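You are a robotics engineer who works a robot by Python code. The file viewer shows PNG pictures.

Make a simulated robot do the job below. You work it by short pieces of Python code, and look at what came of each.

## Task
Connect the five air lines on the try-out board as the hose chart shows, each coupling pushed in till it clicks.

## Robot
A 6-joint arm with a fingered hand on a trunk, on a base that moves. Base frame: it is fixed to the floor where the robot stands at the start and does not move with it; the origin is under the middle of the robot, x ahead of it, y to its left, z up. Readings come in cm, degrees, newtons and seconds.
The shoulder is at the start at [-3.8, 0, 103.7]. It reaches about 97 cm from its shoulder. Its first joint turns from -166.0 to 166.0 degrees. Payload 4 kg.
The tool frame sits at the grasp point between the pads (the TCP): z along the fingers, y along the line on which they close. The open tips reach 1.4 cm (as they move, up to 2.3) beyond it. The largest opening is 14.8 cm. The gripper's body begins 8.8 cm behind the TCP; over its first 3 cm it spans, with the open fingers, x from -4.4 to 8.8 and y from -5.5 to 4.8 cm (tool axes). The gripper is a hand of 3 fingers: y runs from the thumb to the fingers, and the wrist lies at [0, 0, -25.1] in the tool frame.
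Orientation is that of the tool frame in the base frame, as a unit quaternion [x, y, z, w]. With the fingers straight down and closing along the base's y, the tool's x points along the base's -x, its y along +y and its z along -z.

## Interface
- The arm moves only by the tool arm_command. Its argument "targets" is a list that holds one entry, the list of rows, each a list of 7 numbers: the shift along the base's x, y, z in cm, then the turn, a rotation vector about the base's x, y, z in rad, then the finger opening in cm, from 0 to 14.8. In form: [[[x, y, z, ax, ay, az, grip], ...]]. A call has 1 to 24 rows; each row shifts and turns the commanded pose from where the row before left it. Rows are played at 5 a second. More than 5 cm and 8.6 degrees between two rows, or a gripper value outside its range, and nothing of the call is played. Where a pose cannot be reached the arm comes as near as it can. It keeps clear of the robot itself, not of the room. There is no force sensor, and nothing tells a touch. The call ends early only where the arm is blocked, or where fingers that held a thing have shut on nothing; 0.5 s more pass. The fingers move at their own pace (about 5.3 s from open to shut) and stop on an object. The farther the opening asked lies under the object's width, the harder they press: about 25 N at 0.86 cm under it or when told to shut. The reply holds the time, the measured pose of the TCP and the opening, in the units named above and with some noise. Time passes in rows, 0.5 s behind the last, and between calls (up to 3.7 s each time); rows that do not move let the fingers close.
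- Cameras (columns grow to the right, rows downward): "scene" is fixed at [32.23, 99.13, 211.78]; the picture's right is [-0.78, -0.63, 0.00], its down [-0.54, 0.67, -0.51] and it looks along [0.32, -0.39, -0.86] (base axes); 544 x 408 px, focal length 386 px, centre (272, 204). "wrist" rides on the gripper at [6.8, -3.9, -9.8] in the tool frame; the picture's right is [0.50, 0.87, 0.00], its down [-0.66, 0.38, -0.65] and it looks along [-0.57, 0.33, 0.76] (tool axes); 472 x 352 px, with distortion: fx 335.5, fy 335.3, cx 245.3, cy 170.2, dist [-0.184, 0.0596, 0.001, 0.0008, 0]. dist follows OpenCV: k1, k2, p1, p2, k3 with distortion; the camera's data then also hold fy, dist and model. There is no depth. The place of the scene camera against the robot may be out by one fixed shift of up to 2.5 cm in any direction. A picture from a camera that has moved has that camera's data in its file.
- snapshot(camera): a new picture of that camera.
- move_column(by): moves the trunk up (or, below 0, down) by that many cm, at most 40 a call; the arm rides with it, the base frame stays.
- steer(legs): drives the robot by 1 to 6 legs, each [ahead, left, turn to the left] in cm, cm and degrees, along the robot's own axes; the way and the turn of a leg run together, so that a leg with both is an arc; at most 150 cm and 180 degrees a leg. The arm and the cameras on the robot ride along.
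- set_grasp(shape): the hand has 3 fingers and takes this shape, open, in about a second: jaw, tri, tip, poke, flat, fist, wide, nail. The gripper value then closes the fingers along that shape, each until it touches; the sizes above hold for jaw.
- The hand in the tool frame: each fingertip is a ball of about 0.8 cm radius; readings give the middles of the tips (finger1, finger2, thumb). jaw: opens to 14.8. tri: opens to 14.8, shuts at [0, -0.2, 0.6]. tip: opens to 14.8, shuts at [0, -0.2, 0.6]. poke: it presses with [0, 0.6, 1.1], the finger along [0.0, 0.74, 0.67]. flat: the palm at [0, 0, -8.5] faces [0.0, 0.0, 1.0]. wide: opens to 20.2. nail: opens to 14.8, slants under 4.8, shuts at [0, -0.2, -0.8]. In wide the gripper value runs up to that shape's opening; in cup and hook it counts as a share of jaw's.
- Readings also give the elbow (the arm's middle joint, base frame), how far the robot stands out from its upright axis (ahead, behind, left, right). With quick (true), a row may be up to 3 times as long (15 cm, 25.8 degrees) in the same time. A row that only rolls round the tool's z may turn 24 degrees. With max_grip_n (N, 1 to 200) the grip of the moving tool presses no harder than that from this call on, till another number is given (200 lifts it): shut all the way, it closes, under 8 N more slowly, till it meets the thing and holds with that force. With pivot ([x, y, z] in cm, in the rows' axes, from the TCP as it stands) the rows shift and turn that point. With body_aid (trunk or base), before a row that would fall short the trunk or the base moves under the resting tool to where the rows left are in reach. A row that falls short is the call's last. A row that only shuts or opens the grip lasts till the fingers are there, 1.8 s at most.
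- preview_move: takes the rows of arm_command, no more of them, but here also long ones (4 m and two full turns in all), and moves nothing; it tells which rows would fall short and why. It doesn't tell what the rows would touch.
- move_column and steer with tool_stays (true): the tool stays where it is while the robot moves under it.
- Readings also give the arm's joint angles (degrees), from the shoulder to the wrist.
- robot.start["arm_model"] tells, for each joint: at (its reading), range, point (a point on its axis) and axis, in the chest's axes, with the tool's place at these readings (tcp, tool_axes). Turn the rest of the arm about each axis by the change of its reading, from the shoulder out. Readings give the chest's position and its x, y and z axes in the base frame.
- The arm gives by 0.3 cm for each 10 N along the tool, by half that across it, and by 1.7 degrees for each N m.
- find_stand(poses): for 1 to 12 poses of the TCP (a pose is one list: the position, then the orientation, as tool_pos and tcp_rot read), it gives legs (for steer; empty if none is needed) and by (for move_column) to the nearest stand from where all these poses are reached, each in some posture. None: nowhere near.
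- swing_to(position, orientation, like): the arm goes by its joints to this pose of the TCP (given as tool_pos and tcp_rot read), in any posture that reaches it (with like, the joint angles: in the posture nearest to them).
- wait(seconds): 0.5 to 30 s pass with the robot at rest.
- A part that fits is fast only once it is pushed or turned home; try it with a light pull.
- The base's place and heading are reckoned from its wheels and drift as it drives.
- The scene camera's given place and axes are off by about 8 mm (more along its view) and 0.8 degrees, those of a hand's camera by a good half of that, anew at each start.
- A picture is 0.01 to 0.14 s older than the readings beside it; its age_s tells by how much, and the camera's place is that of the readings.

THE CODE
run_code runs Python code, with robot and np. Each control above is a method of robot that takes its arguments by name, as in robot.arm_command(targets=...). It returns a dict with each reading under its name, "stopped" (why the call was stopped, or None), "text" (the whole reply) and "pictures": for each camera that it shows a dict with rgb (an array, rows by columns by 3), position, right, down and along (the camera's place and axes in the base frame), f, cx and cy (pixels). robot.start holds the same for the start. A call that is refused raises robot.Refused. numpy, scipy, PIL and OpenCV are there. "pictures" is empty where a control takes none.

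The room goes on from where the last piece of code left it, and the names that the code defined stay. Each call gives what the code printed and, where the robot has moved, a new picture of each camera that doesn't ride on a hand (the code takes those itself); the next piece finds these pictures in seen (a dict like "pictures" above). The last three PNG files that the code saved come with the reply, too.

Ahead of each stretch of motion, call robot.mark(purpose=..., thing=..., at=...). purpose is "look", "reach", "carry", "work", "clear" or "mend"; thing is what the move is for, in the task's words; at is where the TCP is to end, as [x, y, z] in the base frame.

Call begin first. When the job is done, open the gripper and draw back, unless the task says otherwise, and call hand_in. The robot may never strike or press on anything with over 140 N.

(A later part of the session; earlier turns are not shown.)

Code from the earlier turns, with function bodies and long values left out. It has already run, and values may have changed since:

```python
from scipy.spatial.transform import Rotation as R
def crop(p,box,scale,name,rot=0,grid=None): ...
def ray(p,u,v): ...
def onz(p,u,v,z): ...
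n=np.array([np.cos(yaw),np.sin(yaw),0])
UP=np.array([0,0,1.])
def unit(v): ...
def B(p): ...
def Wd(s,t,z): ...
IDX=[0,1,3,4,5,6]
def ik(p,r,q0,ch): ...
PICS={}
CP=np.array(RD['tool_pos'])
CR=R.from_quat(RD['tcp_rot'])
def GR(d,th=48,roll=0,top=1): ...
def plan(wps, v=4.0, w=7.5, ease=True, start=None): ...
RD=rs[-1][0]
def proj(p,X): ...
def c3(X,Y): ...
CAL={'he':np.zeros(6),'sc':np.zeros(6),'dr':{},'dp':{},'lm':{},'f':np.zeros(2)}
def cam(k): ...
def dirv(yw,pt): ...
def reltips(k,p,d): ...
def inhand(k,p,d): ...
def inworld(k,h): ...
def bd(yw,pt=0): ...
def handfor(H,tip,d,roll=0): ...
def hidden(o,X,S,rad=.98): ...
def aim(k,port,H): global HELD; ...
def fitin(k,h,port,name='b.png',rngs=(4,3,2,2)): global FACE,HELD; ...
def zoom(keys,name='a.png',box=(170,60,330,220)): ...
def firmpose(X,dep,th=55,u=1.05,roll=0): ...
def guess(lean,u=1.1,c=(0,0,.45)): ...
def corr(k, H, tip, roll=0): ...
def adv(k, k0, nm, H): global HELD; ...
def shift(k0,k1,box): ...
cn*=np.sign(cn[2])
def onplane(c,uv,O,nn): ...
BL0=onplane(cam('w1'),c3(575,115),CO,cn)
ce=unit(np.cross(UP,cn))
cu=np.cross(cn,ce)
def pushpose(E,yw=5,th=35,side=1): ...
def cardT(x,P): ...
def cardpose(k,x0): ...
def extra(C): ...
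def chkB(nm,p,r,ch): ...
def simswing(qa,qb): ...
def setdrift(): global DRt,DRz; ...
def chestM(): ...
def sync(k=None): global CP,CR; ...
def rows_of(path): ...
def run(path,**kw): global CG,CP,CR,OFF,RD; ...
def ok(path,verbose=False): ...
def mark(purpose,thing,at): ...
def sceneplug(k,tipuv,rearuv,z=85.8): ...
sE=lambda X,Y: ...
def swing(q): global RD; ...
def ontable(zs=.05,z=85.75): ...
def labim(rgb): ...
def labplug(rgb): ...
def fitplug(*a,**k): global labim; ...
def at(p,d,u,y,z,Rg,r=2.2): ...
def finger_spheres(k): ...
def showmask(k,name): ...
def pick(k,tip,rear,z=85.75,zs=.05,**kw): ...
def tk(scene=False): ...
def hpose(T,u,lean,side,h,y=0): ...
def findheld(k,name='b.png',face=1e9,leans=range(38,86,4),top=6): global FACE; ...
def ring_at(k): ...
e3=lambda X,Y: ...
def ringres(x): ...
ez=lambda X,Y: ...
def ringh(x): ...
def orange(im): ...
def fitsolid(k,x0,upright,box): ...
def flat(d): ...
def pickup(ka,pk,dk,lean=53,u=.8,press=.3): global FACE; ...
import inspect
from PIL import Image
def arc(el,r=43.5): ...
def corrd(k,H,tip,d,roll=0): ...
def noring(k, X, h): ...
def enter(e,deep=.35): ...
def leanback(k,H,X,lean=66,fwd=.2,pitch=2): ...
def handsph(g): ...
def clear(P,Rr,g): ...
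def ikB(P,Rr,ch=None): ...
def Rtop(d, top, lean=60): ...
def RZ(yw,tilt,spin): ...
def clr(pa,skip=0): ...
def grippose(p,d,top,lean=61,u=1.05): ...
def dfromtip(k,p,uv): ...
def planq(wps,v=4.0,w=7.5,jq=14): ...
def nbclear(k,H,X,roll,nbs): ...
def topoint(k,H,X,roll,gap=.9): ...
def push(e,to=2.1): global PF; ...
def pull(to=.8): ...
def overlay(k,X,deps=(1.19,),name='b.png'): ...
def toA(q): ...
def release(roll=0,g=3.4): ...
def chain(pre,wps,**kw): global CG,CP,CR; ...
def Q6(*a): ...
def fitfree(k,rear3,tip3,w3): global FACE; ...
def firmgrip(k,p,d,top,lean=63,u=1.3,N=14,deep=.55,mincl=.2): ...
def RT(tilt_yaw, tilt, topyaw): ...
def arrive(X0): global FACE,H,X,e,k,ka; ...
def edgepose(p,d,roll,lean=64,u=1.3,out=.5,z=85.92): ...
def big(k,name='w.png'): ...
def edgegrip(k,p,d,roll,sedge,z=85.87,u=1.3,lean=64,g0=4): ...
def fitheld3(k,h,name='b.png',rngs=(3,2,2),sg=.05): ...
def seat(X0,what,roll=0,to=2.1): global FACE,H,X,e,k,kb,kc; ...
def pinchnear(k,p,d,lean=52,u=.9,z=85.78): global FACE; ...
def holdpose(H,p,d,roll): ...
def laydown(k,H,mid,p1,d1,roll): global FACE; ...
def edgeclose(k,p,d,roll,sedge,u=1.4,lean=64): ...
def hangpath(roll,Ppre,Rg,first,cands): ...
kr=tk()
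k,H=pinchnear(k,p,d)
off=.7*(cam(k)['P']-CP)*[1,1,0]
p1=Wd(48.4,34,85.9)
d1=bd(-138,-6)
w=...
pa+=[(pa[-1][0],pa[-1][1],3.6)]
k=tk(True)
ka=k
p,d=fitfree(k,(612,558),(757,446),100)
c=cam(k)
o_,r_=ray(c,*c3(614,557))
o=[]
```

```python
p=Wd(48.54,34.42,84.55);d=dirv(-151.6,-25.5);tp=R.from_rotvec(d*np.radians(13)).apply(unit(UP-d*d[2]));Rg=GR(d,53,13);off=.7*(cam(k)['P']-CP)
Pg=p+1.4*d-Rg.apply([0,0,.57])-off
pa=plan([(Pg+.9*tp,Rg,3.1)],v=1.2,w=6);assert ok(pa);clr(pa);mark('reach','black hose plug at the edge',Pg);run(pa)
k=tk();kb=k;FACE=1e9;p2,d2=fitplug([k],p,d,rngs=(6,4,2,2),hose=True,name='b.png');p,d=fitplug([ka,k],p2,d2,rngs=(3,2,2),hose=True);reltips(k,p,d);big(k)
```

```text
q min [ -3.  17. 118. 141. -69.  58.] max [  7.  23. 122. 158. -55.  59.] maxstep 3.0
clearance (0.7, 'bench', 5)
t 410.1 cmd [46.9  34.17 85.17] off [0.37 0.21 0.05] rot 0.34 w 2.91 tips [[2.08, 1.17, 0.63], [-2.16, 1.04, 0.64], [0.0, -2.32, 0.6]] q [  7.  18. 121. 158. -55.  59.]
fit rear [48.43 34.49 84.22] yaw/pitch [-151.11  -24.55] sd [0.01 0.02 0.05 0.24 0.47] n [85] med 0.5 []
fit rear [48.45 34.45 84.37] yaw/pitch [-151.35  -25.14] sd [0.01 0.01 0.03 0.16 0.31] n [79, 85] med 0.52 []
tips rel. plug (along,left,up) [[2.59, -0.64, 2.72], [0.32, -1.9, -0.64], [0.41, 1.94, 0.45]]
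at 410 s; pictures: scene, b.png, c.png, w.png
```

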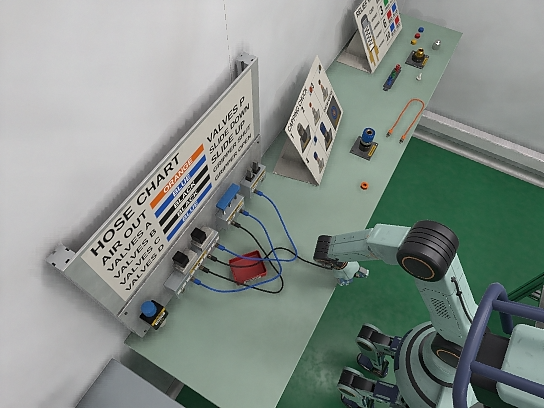

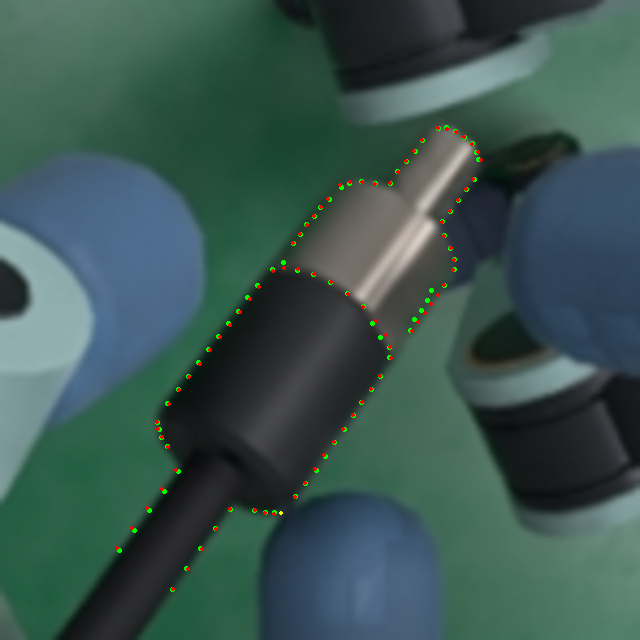

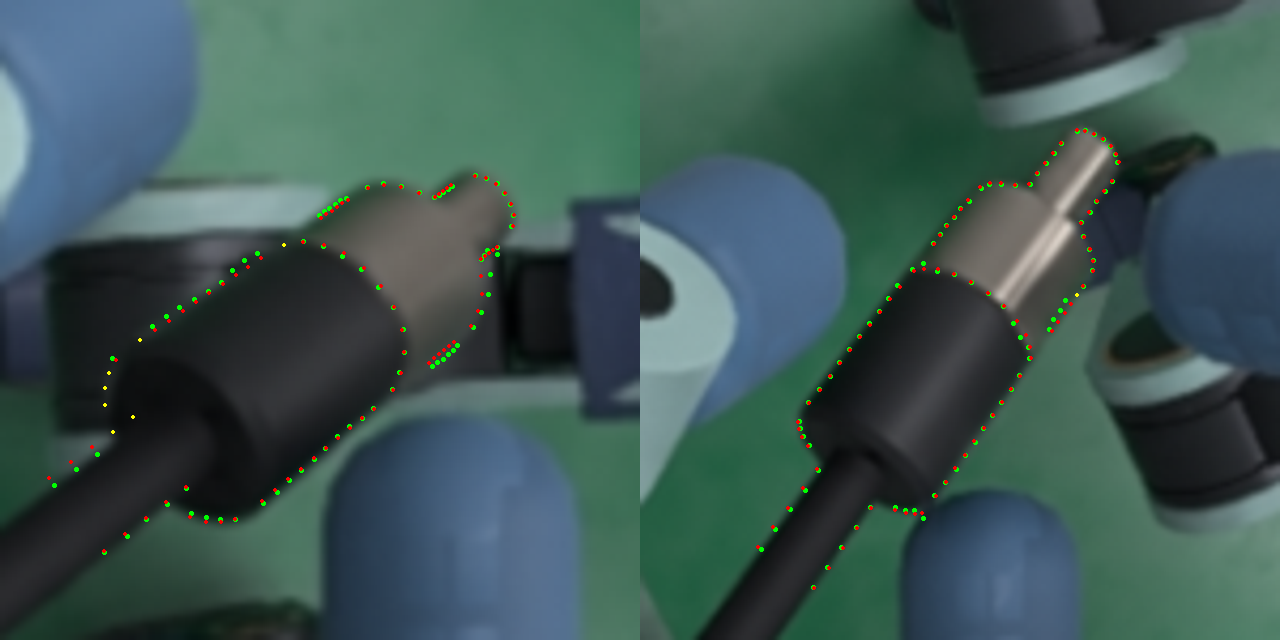

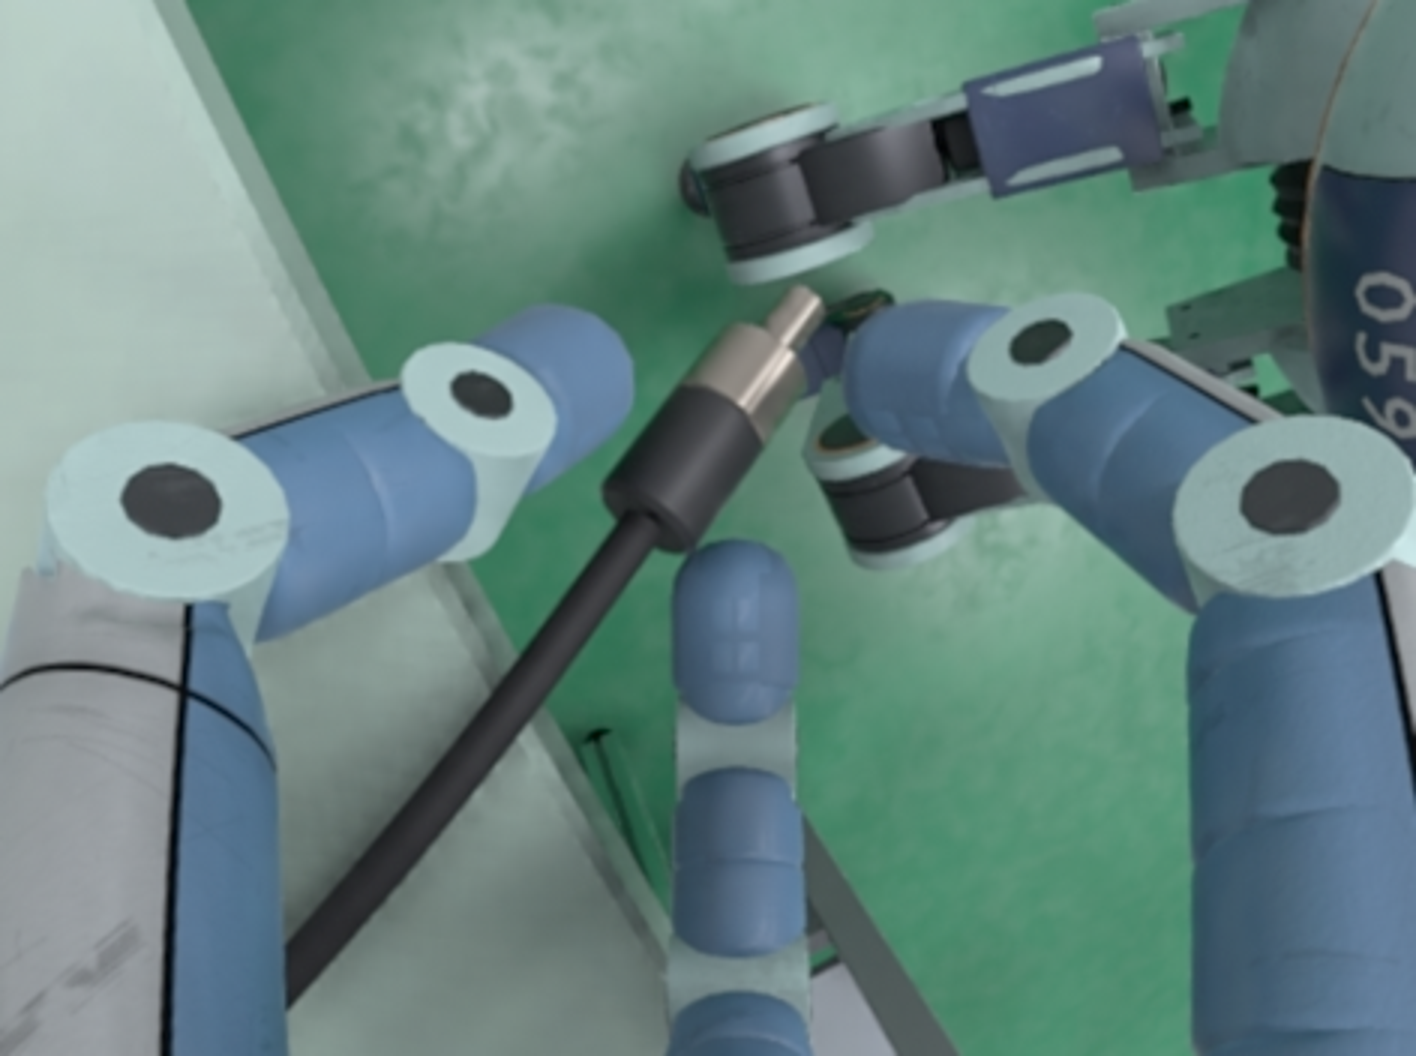

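```python
c=cam(k);dv=p+1.45*d-.05*tp-c['P']-c['Rt'].apply([0,0,.57]);print(B(dv),[clear(c['P']+dv,c['Rt'],g) for g in(1.3,2.6)]);assert clear(c['P']+dv,c['Rt'],2.6)[0]>-.45
P1=CP+dv;run([(CP+.6*dv,CR,2.6),(P1,CR,2.6),(P1,CR,2.3),(P1,CR,.8),(P1,CR,.8)],max_grip_n=14)
k=tk();H=findheld(k,leans=range(46,80,4));zoom([k])
```

```text
[ 0.16 -0.2  -1.01] [(-0.2, 'bench'), (-0.4, 'bench')]
t 411.7 cmd [47.05 33.97 84.16] off [0.35 0.19 0.04] rot 0.40 w 2.19 tips [[0.99, 0.5, 0.22], [-1.02, 0.65, 0.28], [0.0, -1.45, 0.35]] q [  7.  19. 121. 157. -54.  60.]
search [ 0.87 66.21  3.16  0.22 -0.02] 1.1346255715732012
fit rear [48.32 34.34 84.57] yaw/pitch [-144.29  -39.11] sd [0.01 0.03 0.06 0.4  0.53] n [48] med 0.42 []
tips rel. plug (along,left,up) [[1.54, -0.49, 1.23], [0.92, -1.09, -0.59], [1.01, 1.19, -0.07]]
in hand [-0.56 -0.45 -0.7 ] [0.35 0.16 0.92] tip [0.91 0.22 3.17] lean 67.4 side 2.1
at 412 s; pictures: scene, b.png, a.png
```

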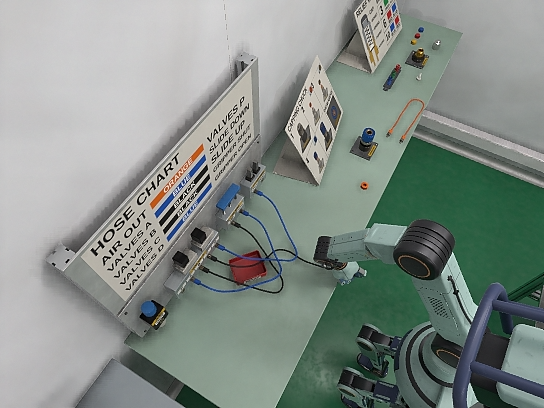

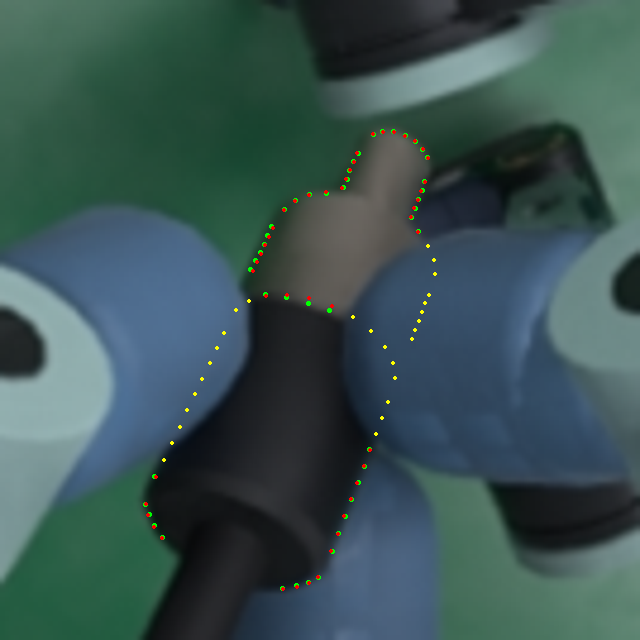

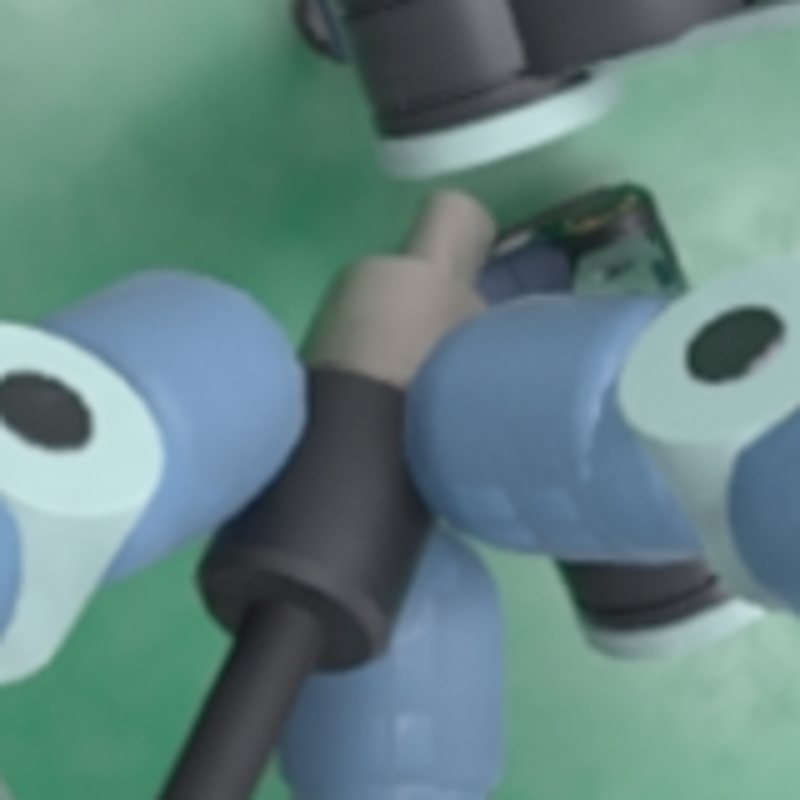

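```python
XS=CAL['lm']['SHUT'];print({r:nbclear(k,H,XS,r,['OPEN']) for r in(-15,0,15,28)});roll=0;LE=68
Pend,Rend=handfor(H,XS-2.8*n+.9*UP,n,roll)
wps=[(CP+3.5*UP-.8*n,CR,None),(Wd(49,31,92),GR(bd(-135,-18),LE,10),None),(Wd(58,24,95),GR(bd(-92,-2),LE,4),None),(Wd(70,20.5,96.5),GR(bd(-45,3),LE),None),(Wd(80,21,96.5),GR(bd(-12,2),LE),None),(Pend,Rend,None)]
pa=plan(wps,v=3.2,w=7.5);print(len(pa));g=ok(pa);cl=clr(pa,1);assert g and cl>.6 and len(pa)<36
mark('carry','black hose to GRIPPER SHUT',XS-3*n);run(pa);arrive(XS)
```

```text
{-15: ([(np.float64(1.66), np.float64(0.38))], np.float64(91.6)), 0: ([(np.float64(1.23), np.float64(0.26))], np.float64(92.5)), 15: ([(np.float64(1.14), np.float64(0.4))], np.float64(91.7)), 28: ([(np.float64(1.35), np.float64(1.05))], np.float64(91.0))}
26
q min [ -2.  14. 100. -45. -77.  34.] max [ 28.  32. 128. 158. -37.  93.] maxstep 15.0
clearance (3.3, 'bench', 1)
t 414.9 cmd [58.41 23.81 95.08] off [0.43 0.15 0.15] rot 0.44 w 2.18 tips [[0.99, 0.58, 0.34], [-1.1, 0.48, 0.32], [-0.04, -1.65, 0.45]] q [ -1.  21. 120. 101. -69.  33.]
t 417.9 cmd [84.9  21.29 95.43] off [ 0.34 -0.06  0.01] rot 0.59 w 2.19 tips [[0.99, 0.58, 0.34], [-1.1, 0.48, 0.32], [-0.04, -1.65, 0.45]] q [ 28.  32.  99. -46. -37.  94.]
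fit rear [84.26 21.61 95.01] yaw/pitch [ 4.51 -1.31] sd [0.04 0.03 0.04 0.36 0.37] n [48] med 0.45 []
tips rel. plug (along,left,up) [[1.72, -0.25, 1.34], [1.07, -1.25, -0.37], [1.02, 1.12, -0.58]]
in hand [-0.46 -0.65 -0.76] [0.29 0.22 0.93] tip [0.76 0.29 3.14] lean 68.4 side -2.8
ring w136 [90.97 21.34 94.13] [0.51 0.88] 64 0.11 [261.48  75.17]
port - tip [ 2.54  0.08 -0.79] dir [ 1.   -0.08 -0.02]
at 418 s; pictures: scene, b.png, w.png, s.png
```

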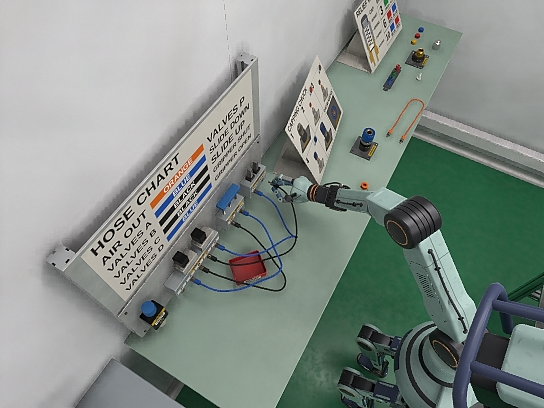

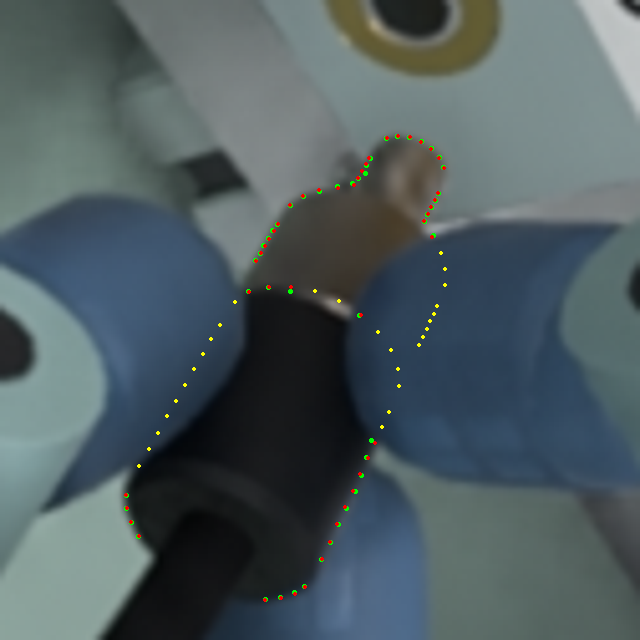

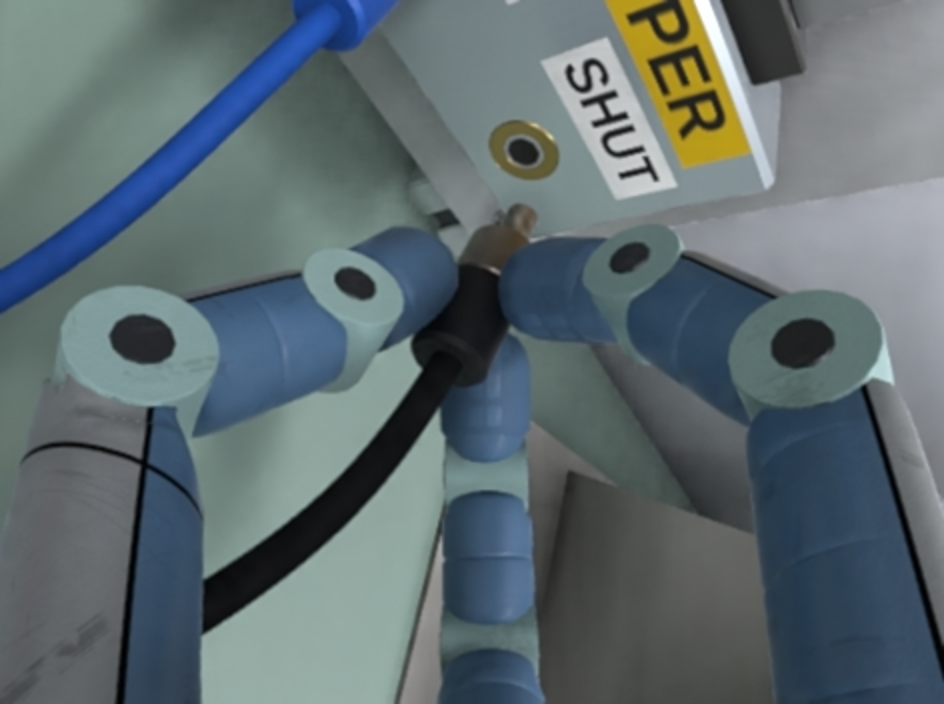

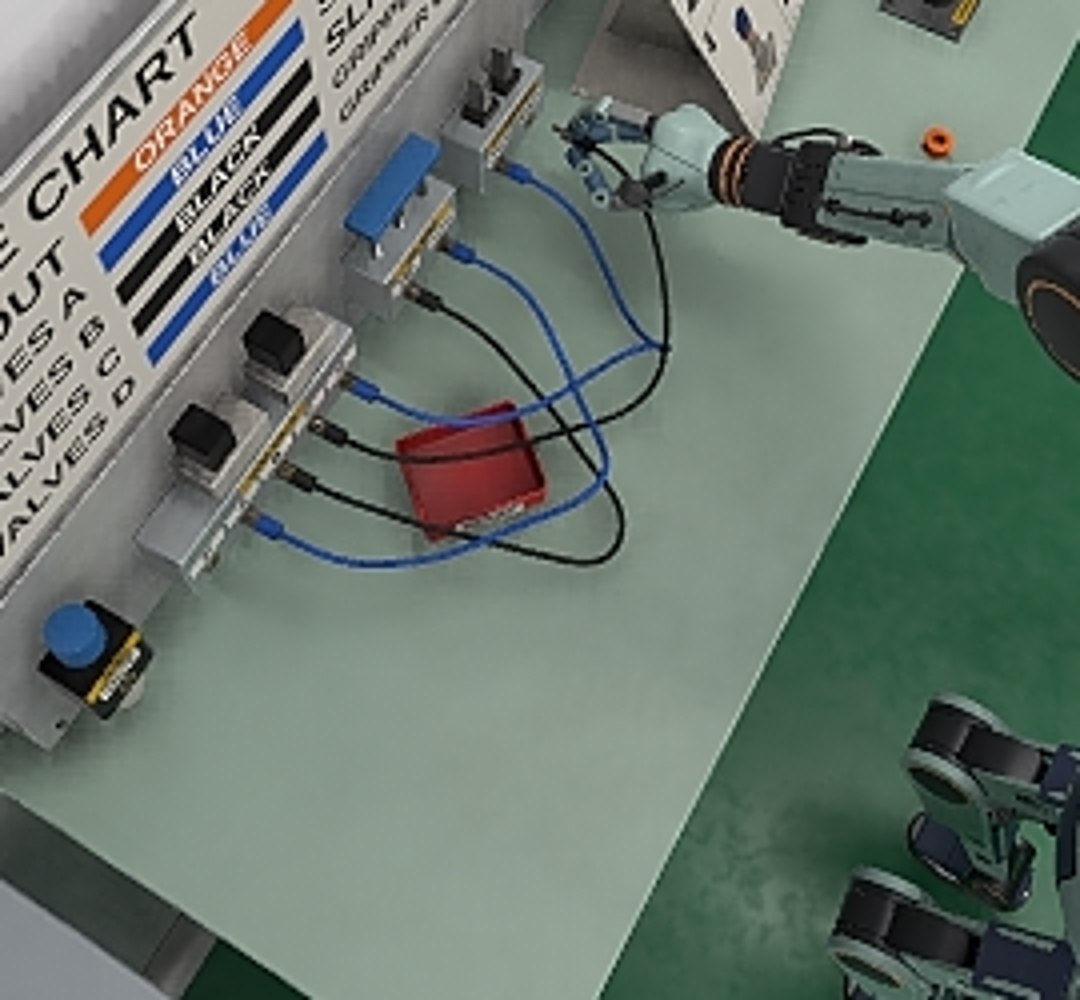

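```python
H=fitheld3(k,H);seat(XS,'black hose into GRIPPER SHUT',roll)
print([x for x in PICS if x[0]=='S'][:8])
ims=[robot.start['pictures']['scene']['rgb'][40:330,190:420],cam('S'+k)['rgb'][40:330,190:420]]
Image.fromarray(np.hstack(ims)).resize((1610,1015),Image.BICUBIC).save('s.png')
```

```text
fit rear [84.26 21.6  95.01] yaw/pitch [ 4.48 -1.26] sd [0.03 0.03 0.03 0.3  0.32] n [48] med 0.45 []
tips rel. plug (along,left,up) [[1.72, -0.24, 1.35], [1.07, -1.25, -0.37], [1.02, 1.12, -0.58]]
in hand [-0.46 -0.65 -0.75] [0.29 0.23 0.93] tip [0.76 0.29 3.14]
q min [ 28.  32.  94. -53. -41.  94.] max [ 30.  36.  99. -46. -37.  98.] maxstep 4.0
t 418.7 cmd [86.54 21.1  94.57] off [ 0.27 -0.01  0.02] rot 0.39 w 2.14 tips [[0.99, 0.58, 0.34], [-1.1, 0.48, 0.32], [-0.04, -1.65, 0.45]] q [ 29.  36.  94. -53. -40.  99.]
ring w137 [90.97 21.38 94.13] [0.5  0.88] 51 0.03 [266.32  95.59]
port - tip [ 0.93 -0.   -0.05] dir [ 1. -0.  0.]
fit rear [85.85 21.37 94.18] yaw/pitch [ 9.56 -0.14] sd [0.03 0.02 0.03 0.31 0.34] n [46] med 0.4 []
tips rel. plug (along,left,up) [[1.71, -0.25, 1.34], [1.06, -1.24, -0.39], [1.03, 1.14, -0.56]]
in hand [-0.47 -0.64 -0.76] [0.29 0.22 0.93] tip [0.76 0.28 3.14]
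ring w137 [90.97 21.38 94.13] [0.5  0.88] 51 0.03 [266.33  95.57]
port - tip [ 0.93 -0.01 -0.04] dir [ 1.  0. -0.]
t 421.0 cmd [89.57 21.1  94.53] off [-0.12  0.02  0.41] rot 0.36 w 2.21 tips [[0.6, 0.28, -0.02], [-0.8, 0.68, 0.11], [-0.06, -1.7, 0.39]] q [ 28.  38.  88. -55. -38. 102.]
t 422.1 cmd [88.27 21.1  94.53] off [0.78 0.2  0.18] rot 0.36 w 1.95 tips [[0.7, 0.38, 0.01], [-0.63, 0.87, 0.2], [-0.1, -1.55, 0.5]] q [ 28.  38.  89. -54. -39. 100.]
advance pushed 1.71, pulled 1.31
['Sw0', 'Sw1', 'Sw2', 'Sw3', 'Sw4', 'Sw11', 'Sw12', 'Sw13']
at 422 s; pictures: scene, b.png, a.png, s.png
```

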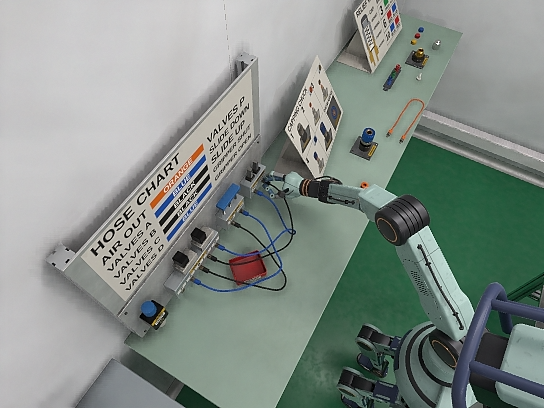

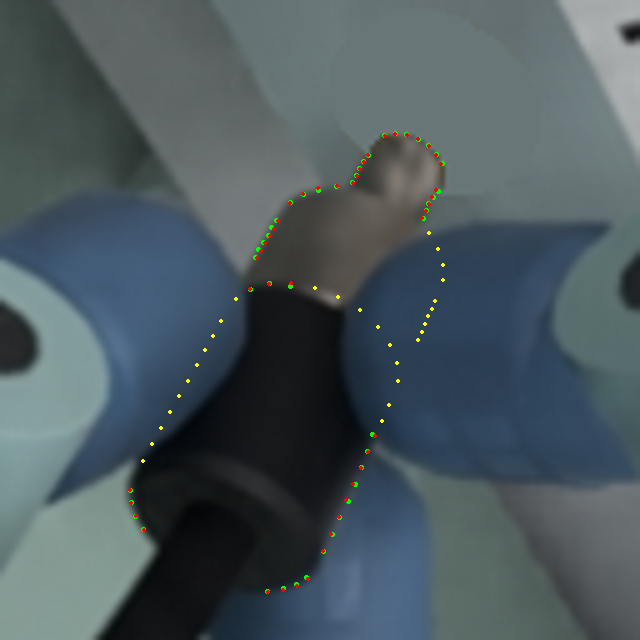

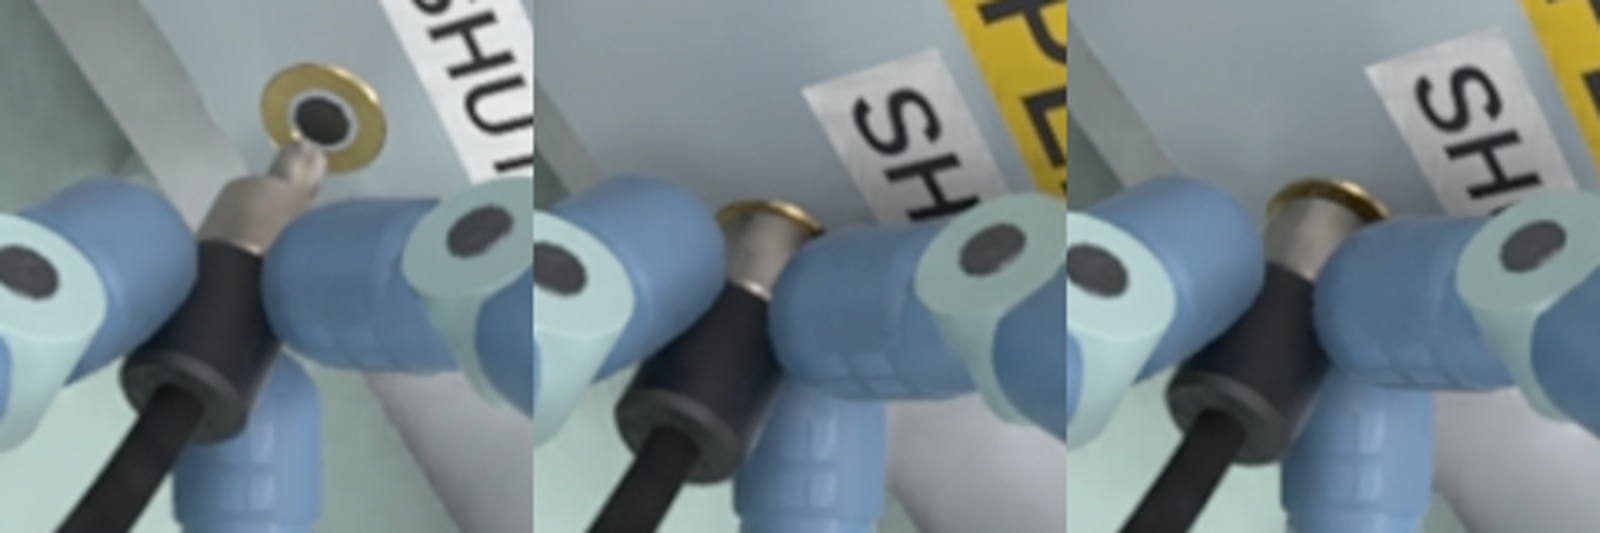

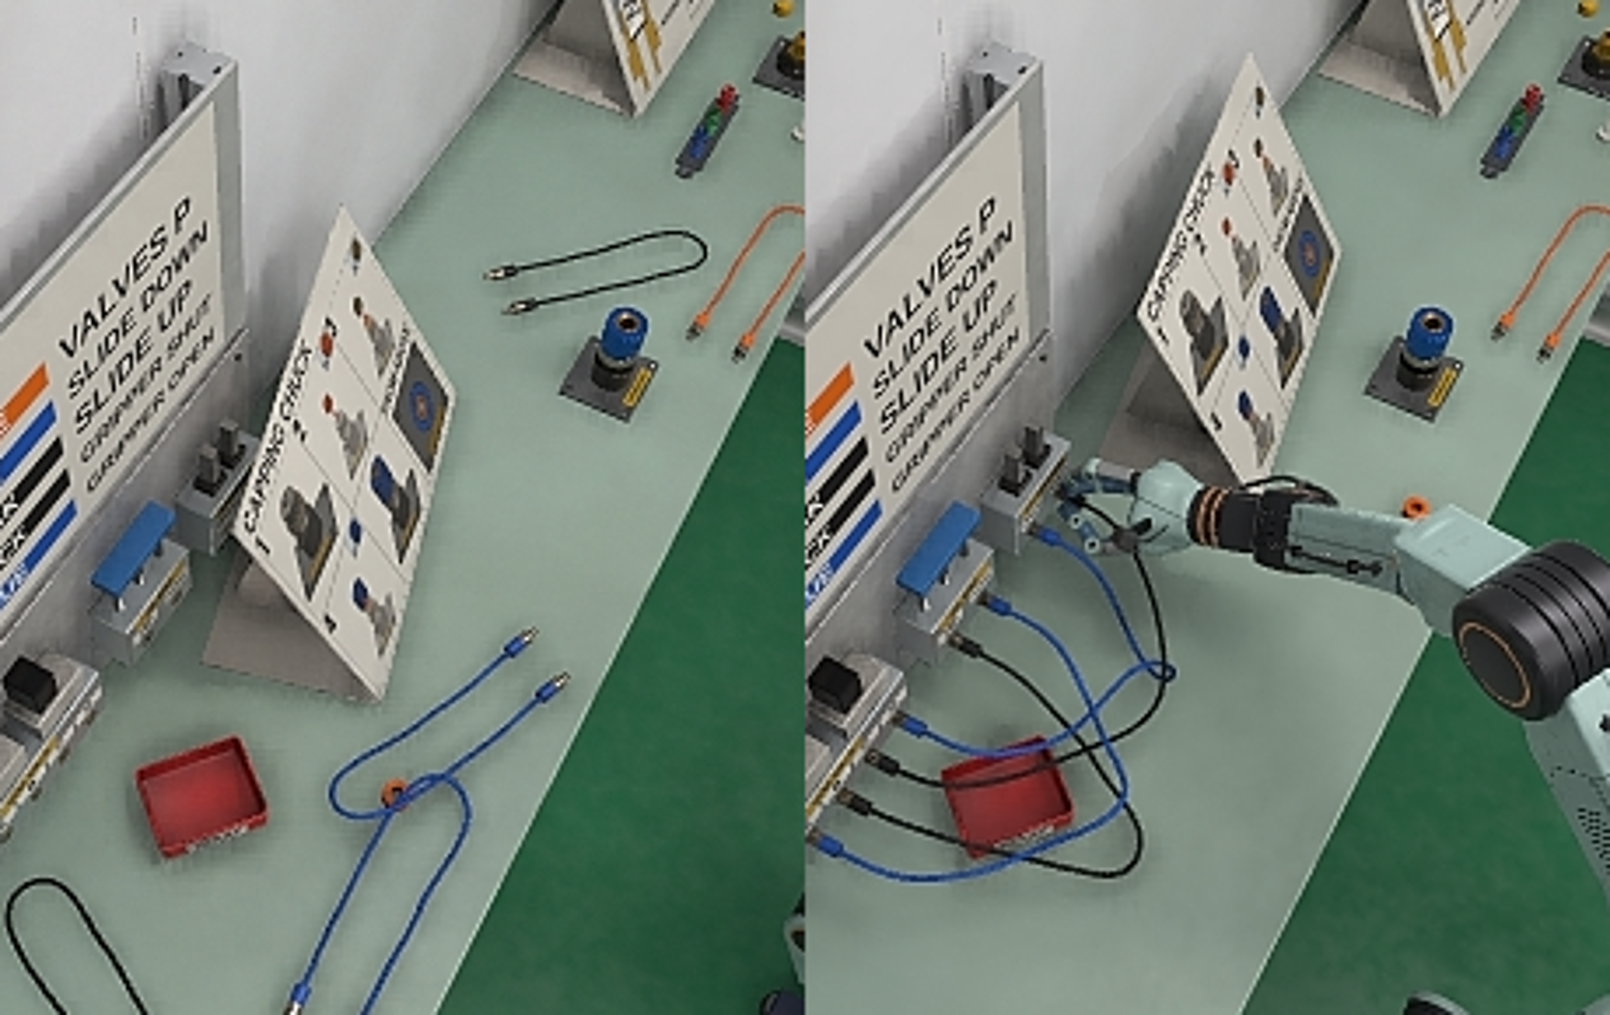

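```python
xc=cardpose('Sw118',[2.73,-26.38,-4.2]);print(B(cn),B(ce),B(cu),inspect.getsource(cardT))
def cardgrip(x,up=20,inn=2.2,yawoff=14,flip=False):
    Rc=R.from_euler('z',x[2],degrees=True);e_=Rc.apply(ce);u_=Rc.apply(cu);nb=np.cross(e_,u_);nb*=np.sign(nb@n)
    Q=cardT(x,BL0+up*cu+inn*ce)+.15*nb;z=unit(np.cos(np.radians(yawoff))*e_+np.sin(np.radians(yawoff))*nb-.12*u_);y=unit(nb-z*(nb@z))*(-1 if flip else 1)
    r=R.from_matrix(np.stack([np.cross(y,z),y,z],1));return Q-r.apply([0,-.3,.6]),r
xf=np.array([-2.8,-2.0,-.5])
for x in(xc,xf):
    P,r=cardgrip(x);q=ikB(P,r);print(B(P),q[IDX].round(0),clear(P,r,5),'cam',B(P+r.apply([7.3,-4.2,-10.5])).round(0),'wr',B(P+r.apply([0,0,-25])).round(0),'minz',((P+r.apply(handsph(5)[:,:3]))[:,2]-handsph(5)[:,3]).min().round(1))
```

```text
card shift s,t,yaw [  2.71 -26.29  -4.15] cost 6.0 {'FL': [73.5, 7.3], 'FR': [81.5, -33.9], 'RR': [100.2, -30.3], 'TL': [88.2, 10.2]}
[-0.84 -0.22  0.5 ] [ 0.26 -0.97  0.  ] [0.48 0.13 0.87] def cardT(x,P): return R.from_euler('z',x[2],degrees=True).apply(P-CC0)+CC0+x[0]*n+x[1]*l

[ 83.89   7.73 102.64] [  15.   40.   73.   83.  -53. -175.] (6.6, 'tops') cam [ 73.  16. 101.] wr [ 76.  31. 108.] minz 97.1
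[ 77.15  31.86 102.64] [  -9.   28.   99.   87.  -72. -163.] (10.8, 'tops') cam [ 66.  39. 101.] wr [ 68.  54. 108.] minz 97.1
at 422 s; pictures: none, as the robot has not moved
```

```python
def cardclear(P,r,g,x):
    S=handsph(g);Q=P+r.apply(S[:,:3])-cardT(x,BL0);Rc=R.from_euler('z',x[2],degrees=True);a=Q@Rc.apply(ce);b=Q@Rc.apply(cu);c_=Q@Rc.apply(cn)
    return round(float((np.sqrt((a-np.clip(a,0,42))**2+(b-np.clip(b,0,30))**2+c_**2)-S[:,3]).min()),1)
Pg,Rg=cardgrip(xc);zg=Rg.apply(UP)
pa=chain(release(0),[(Q6(20,24,90,-72,-2,62),5),(Pg-5*zg,Rg,5,'A')],v=4,w=8)
print(len(pa));g=ok(pa,True);cl=clr(pa,4);print([cardclear(*x,xc) for x in pa]);print([round(float(((x[0]+x[1].apply(handsph(5)[:,:3]))[:,2]-handsph(5)[:,3]).min()),0) for x in pa])
```

```text
[[30.0, 32.0, 95.0, -56.0, -39.0, 103.0], [20.0, 24.0, 90.0, -72.0, -2.0, 62.0], [11.0, 35.0, 81.0, -96.0, 57.0, 7.0]]
27
q min [ 11.  24.  81. -96. -39.   7.] max [ 30.  38.  95. -54.  57. 103.] maxstep 5.0
2 tcp [88. 21. 95.] q [ 28.  37.  90. -54. -39. 101.] wr [ 65.  20. 104.] el [ 43.  34. 126.]  
5 tcp [87. 21. 98.] q [ 29.  32.  94. -57. -38. 100.] wr [ 63.  20. 108.] el [ 41.  35. 129.]  
8 tcp [ 87.  23. 100.] q [ 26.  27.  93. -62. -26.  87.] wr [ 65.  24. 112.] el [ 40.  37. 131.]  
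11 tcp [ 88.  23. 102.] q [ 22.  25.  91. -68. -12.  72.] wr [ 67.  27. 115.] el [ 39.  39. 132.]  
14 tcp [ 87.  21. 103.] q [ 19.  24.  89. -74.   2.  58.] wr [ 68.  29. 117.] el [ 39.  40. 132.]  
17 tcp [ 86.  18. 103.] q [ 17.  25.  87. -80.  16.  44.] wr [ 69.  31. 117.] el [ 40.  41. 132.]  
20 tcp [ 85.  16. 103.] q [ 14.  27.  85. -86.  31.  31.] wr [ 71.  33. 115.] el [ 41.  41. 131.]  
23 tcp [ 83.  14. 104.] q [ 12.  31.  83. -92.  46.  17.] wr [ 73.  34. 113.] el [ 43.  42. 129.]  
26 tcp [ 82.  12. 104.] q [ 11.  35.  81. -96.  57.   7.] wr [ 74.  35. 109.] el [ 45.  42. 127.]  
clearance (1.9, 'tops', 10)
[7.6, 7.6, 7.6, 7.4, 7.1, 7.1, 7.2, 7.3, 7.4, 7.5, 7.5, 7.5, 7.4, 7.3, 7.1, 7.0, 6.8, 6.4, 5.9, 4.8, 3.8, 3.1, 2.8, 2.8, 2.5, 2.2, 2.1]
[92.0, 92.0, 92.0, 93.0, 95.0, 95.0, 96.0, 96.0, 97.0, 97.0, 98.0, 98.0, 98.0, 99.0, 99.0, 99.0, 100.0, 100.0, 100.0, 99.0, 99.0, 99.0, 99.0, 99.0, 99.0, 98.0, 98.0]
at 422 s; pictures: scene
```

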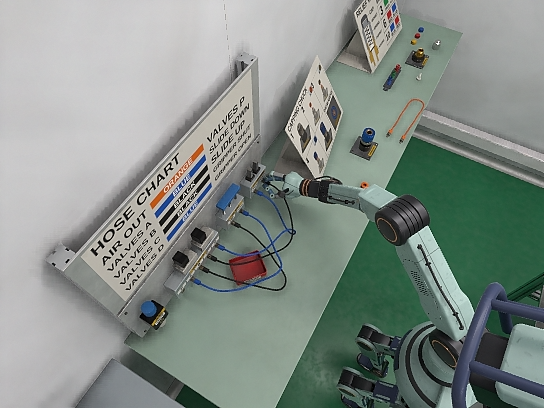

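```python
pa=chain(release(0),[(Q6(19,21,96,-72,-2,62),5),(Pg-5*zg,Rg,5,'A')],v=4,w=8);assert ok(pa) and clr(pa,4)>1.5
mark('clear','GRIPPER SHUT plug',pa[4][0]);run(pa[:5]);kr=tk();zoom([kr],box=(110,0,310,200))
def seatdepth(k,nm):
    X=CAL['lm'][nm];return fitin(k,inhand(k,X-3*n,n),X,rngs=(4,3,2,2))[1]
print(seatdepth(kr,'SHUT'))
```

```text
[[30.0, 32.0, 95.0, -56.0, -39.0, 103.0], [19.0, 21.0, 96.0, -72.0, -2.0, 62.0], [11.0, 35.0, 81.0, -96.0, 57.0, 7.0]]
q min [ 11.  21.  81. -96. -39.   7.] max [ 30.  38.  96. -54.  57. 103.] maxstep 5.0
would fall short: row 13, 14, 15, 16, 17, 18 (row 13: the arm can't take that pose from this posture; short by 0.6 cm and 5.0 degrees; another posture of the arm reaches the last pose; with body_aid the robot looks for a place from which the rows are in reach)
2 tcp [88. 21. 95.] q [ 28.  37.  90. -54. -39. 101.] wr [ 65.  20. 104.] el [ 43.  34. 126.]  
5 tcp [86. 22. 98.] q [ 29.  31.  95. -57. -38. 100.] wr [ 63.  21. 108.] el [ 41.  35. 129.]  
8 tcp [ 86.  24. 100.] q [ 25.  26.  96. -62. -26.  87.] wr [ 64.  25. 112.] el [ 39.  38. 132.]  
11 tcp [ 86.  25. 102.] q [ 21.  22.  96. -68. -12.  72.] wr [ 65.  28. 115.] el [ 38.  40. 133.]  
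14 tcp [ 84.  23. 101.] q [ 18.  21.  96. -73.   2.  58.] wr [ 66.  31. 116.] el [ 38.  41. 134.]  
17 tcp [ 83.  20. 101.] q [ 16.  22.  94. -79.  16.  45.] wr [ 67.  33. 116.] el [ 38.  42. 133.]  
20 tcp [ 83.  17. 102.] q [ 14.  25.  91. -85.  30.  31.] wr [ 69.  34. 115.] el [ 40.  42. 132.]  
23 tcp [ 82.  14. 103.] q [ 12.  30.  85. -92.  45.  17.] wr [ 72.  35. 112.] el [ 42.  42. 130.]  
26 tcp [ 82.  12. 104.] q [ 11.  35.  81. -96.  57.   7.] wr [ 74.  35. 109.] el [ 45.  42. 127.]  
Traceback (most recent call last):
  File "code170", line 1, in <module>
    pa=chain(release(0),[(Q6(19,21,96,-72,-2,62),5),(Pg-5*zg,Rg,5,'A')],v=4,w=8);assert ok(pa) and clr(pa,4)>1.5
                                                                                        ^^^^^^^^^^^^^^^^^^^^^^^^
AssertionError
at 422 s; pictures: scene
```

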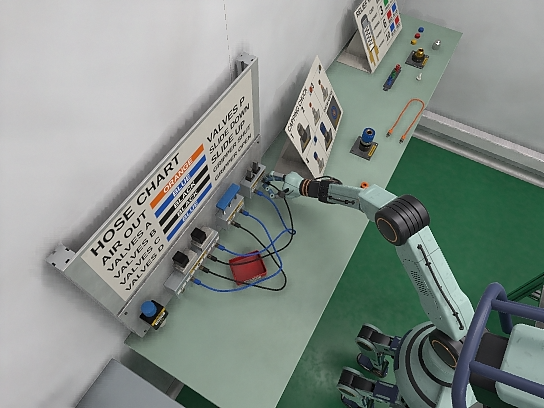

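```python
mark('clear','GRIPPER SHUT plug',pa[4][0]);run(pa[:5]);kr=tk();zoom([kr],box=(110,0,310,200))
def seatdepth(k,nm):
    X=CAL['lm'][nm];return fitin(k,inhand(k,X-3*n,n),X,rngs=(4,3,2,2))[1]
print(seatdepth(kr,'SHUT'))
```

```text
t 424.1 cmd [86.39 21.1  97.73] off [0.25 0.13 0.3 ] rot 0.31 w 3.18 tips [[2.2, 1.29, 0.62], [-2.15, 1.17, 0.56], [0.0, -2.5, 0.66]] q [ 30.  32.  94. -57. -39. 103.]
ring w140 [90.97 21.34 94.1 ] [0.51 0.89] 14 0.57 [213.77 113.79]
fit rear [88.24 21.2  93.52] yaw/pitch [11.79 11.92] sd [0.11 0.07 0.13 2.03 3.13] n [24] med 0.33 []
tips rel. plug (along,left,up) [[1.29, 0.14, 6.45], [-0.85, -1.91, 3.27], [-0.76, 2.34, 3.26]]
DEPTH 1.36 rear rel. port [-2.73 -0.14 -0.58]
1.3613452820533416
at 424 s; pictures: scene, a.png, b.png
```

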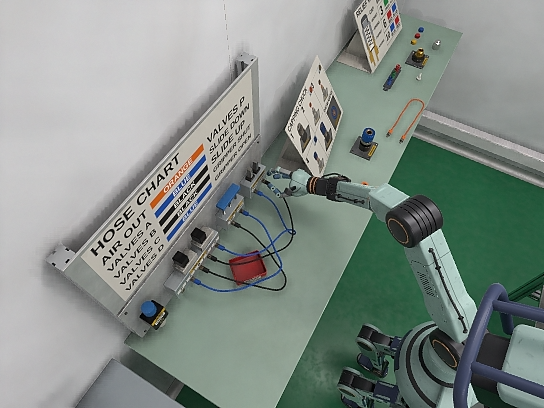

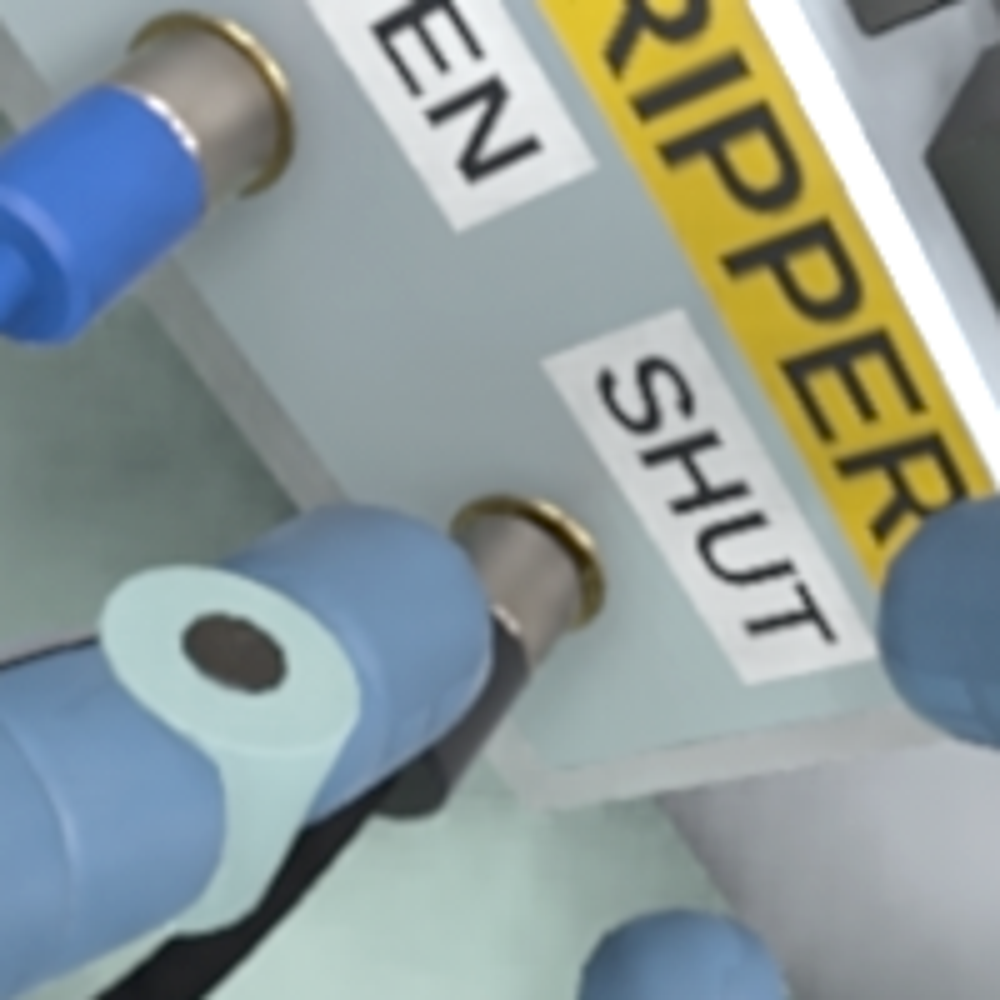

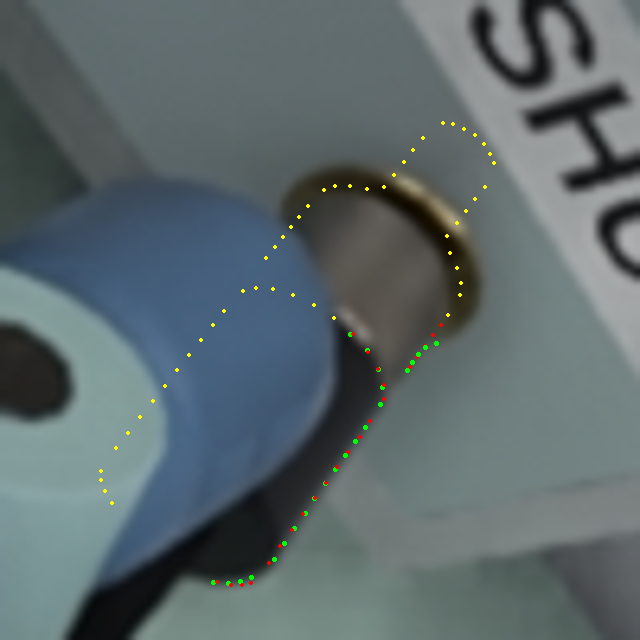

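```python
def patch(k,cx,cy,h=28): return np.clip((PICS[k]['rgb'][cy-h:cy+h,cx-h:cx+h]/255.)**.65*300,0,255).astype(np.uint8)
ims=[patch('w138',240,138),patch('w139',247,134),patch('w140',212,118)];im2=[patch('w127',250,134),patch('w128',252,132),patch('w129',214,118)]
Image.fromarray(np.vstack([np.hstack(ims),np.hstack(im2)])).resize((1512,1008),Image.BICUBIC).save('a.png');print([(x,B(PICS[x]['rd']['tool_pos']).round(1)) for x in('w127','w128','w129','w138','w139','w140')])
seatdepth('w129','DOWN');seatdepth('w140','OPEN')
```

```text
[('w127', array([89.1, 36.5, 94.4])), ('w128', array([88.8, 36.6, 94.4])), ('w129', array([86.3, 36.5, 97.9])), ('w138', array([89.3, 21.2, 94.9])), ('w139', array([88.9, 21.5, 94.8])), ('w140', array([86.5, 21.3, 98. ]))]
ring w129 [91.1  36.39 94.25] [0.51 0.88] 18 0.55 [213.61 112.24]
fit rear [87.8  36.75 94.69] yaw/pitch [ 2.4  -7.82] sd [0.22 0.15 0.25 2.61 3.61] n [25] med 0.32 []
tips rel. plug (along,left,up) [[-0.49, -0.31, 5.17], [-0.88, -2.61, 1.64], [-1.52, 1.73, 1.51]]
DEPTH 0.83 rear rel. port [-3.3   0.36  0.44]
ring w140 [91.02 26.75 94.15] [0.51 0.88] 15 0.57 [150.48  21.54]
fit rear [87.88 26.84 94.46] yaw/pitch [ 7.6  -4.97] sd [0.05 0.01 0.08 0.32 1.47] n [51] med 0.38 []
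tips rel. plug (along,left,up) [[-0.05, -5.49, 5.66], [-1.02, -7.65, 2.01], [-1.24, -3.4, 2.0]]
DEPTH 1.03 rear rel. port [-3.14  0.09  0.31]
at 424 s; pictures: a.png, b.png
```

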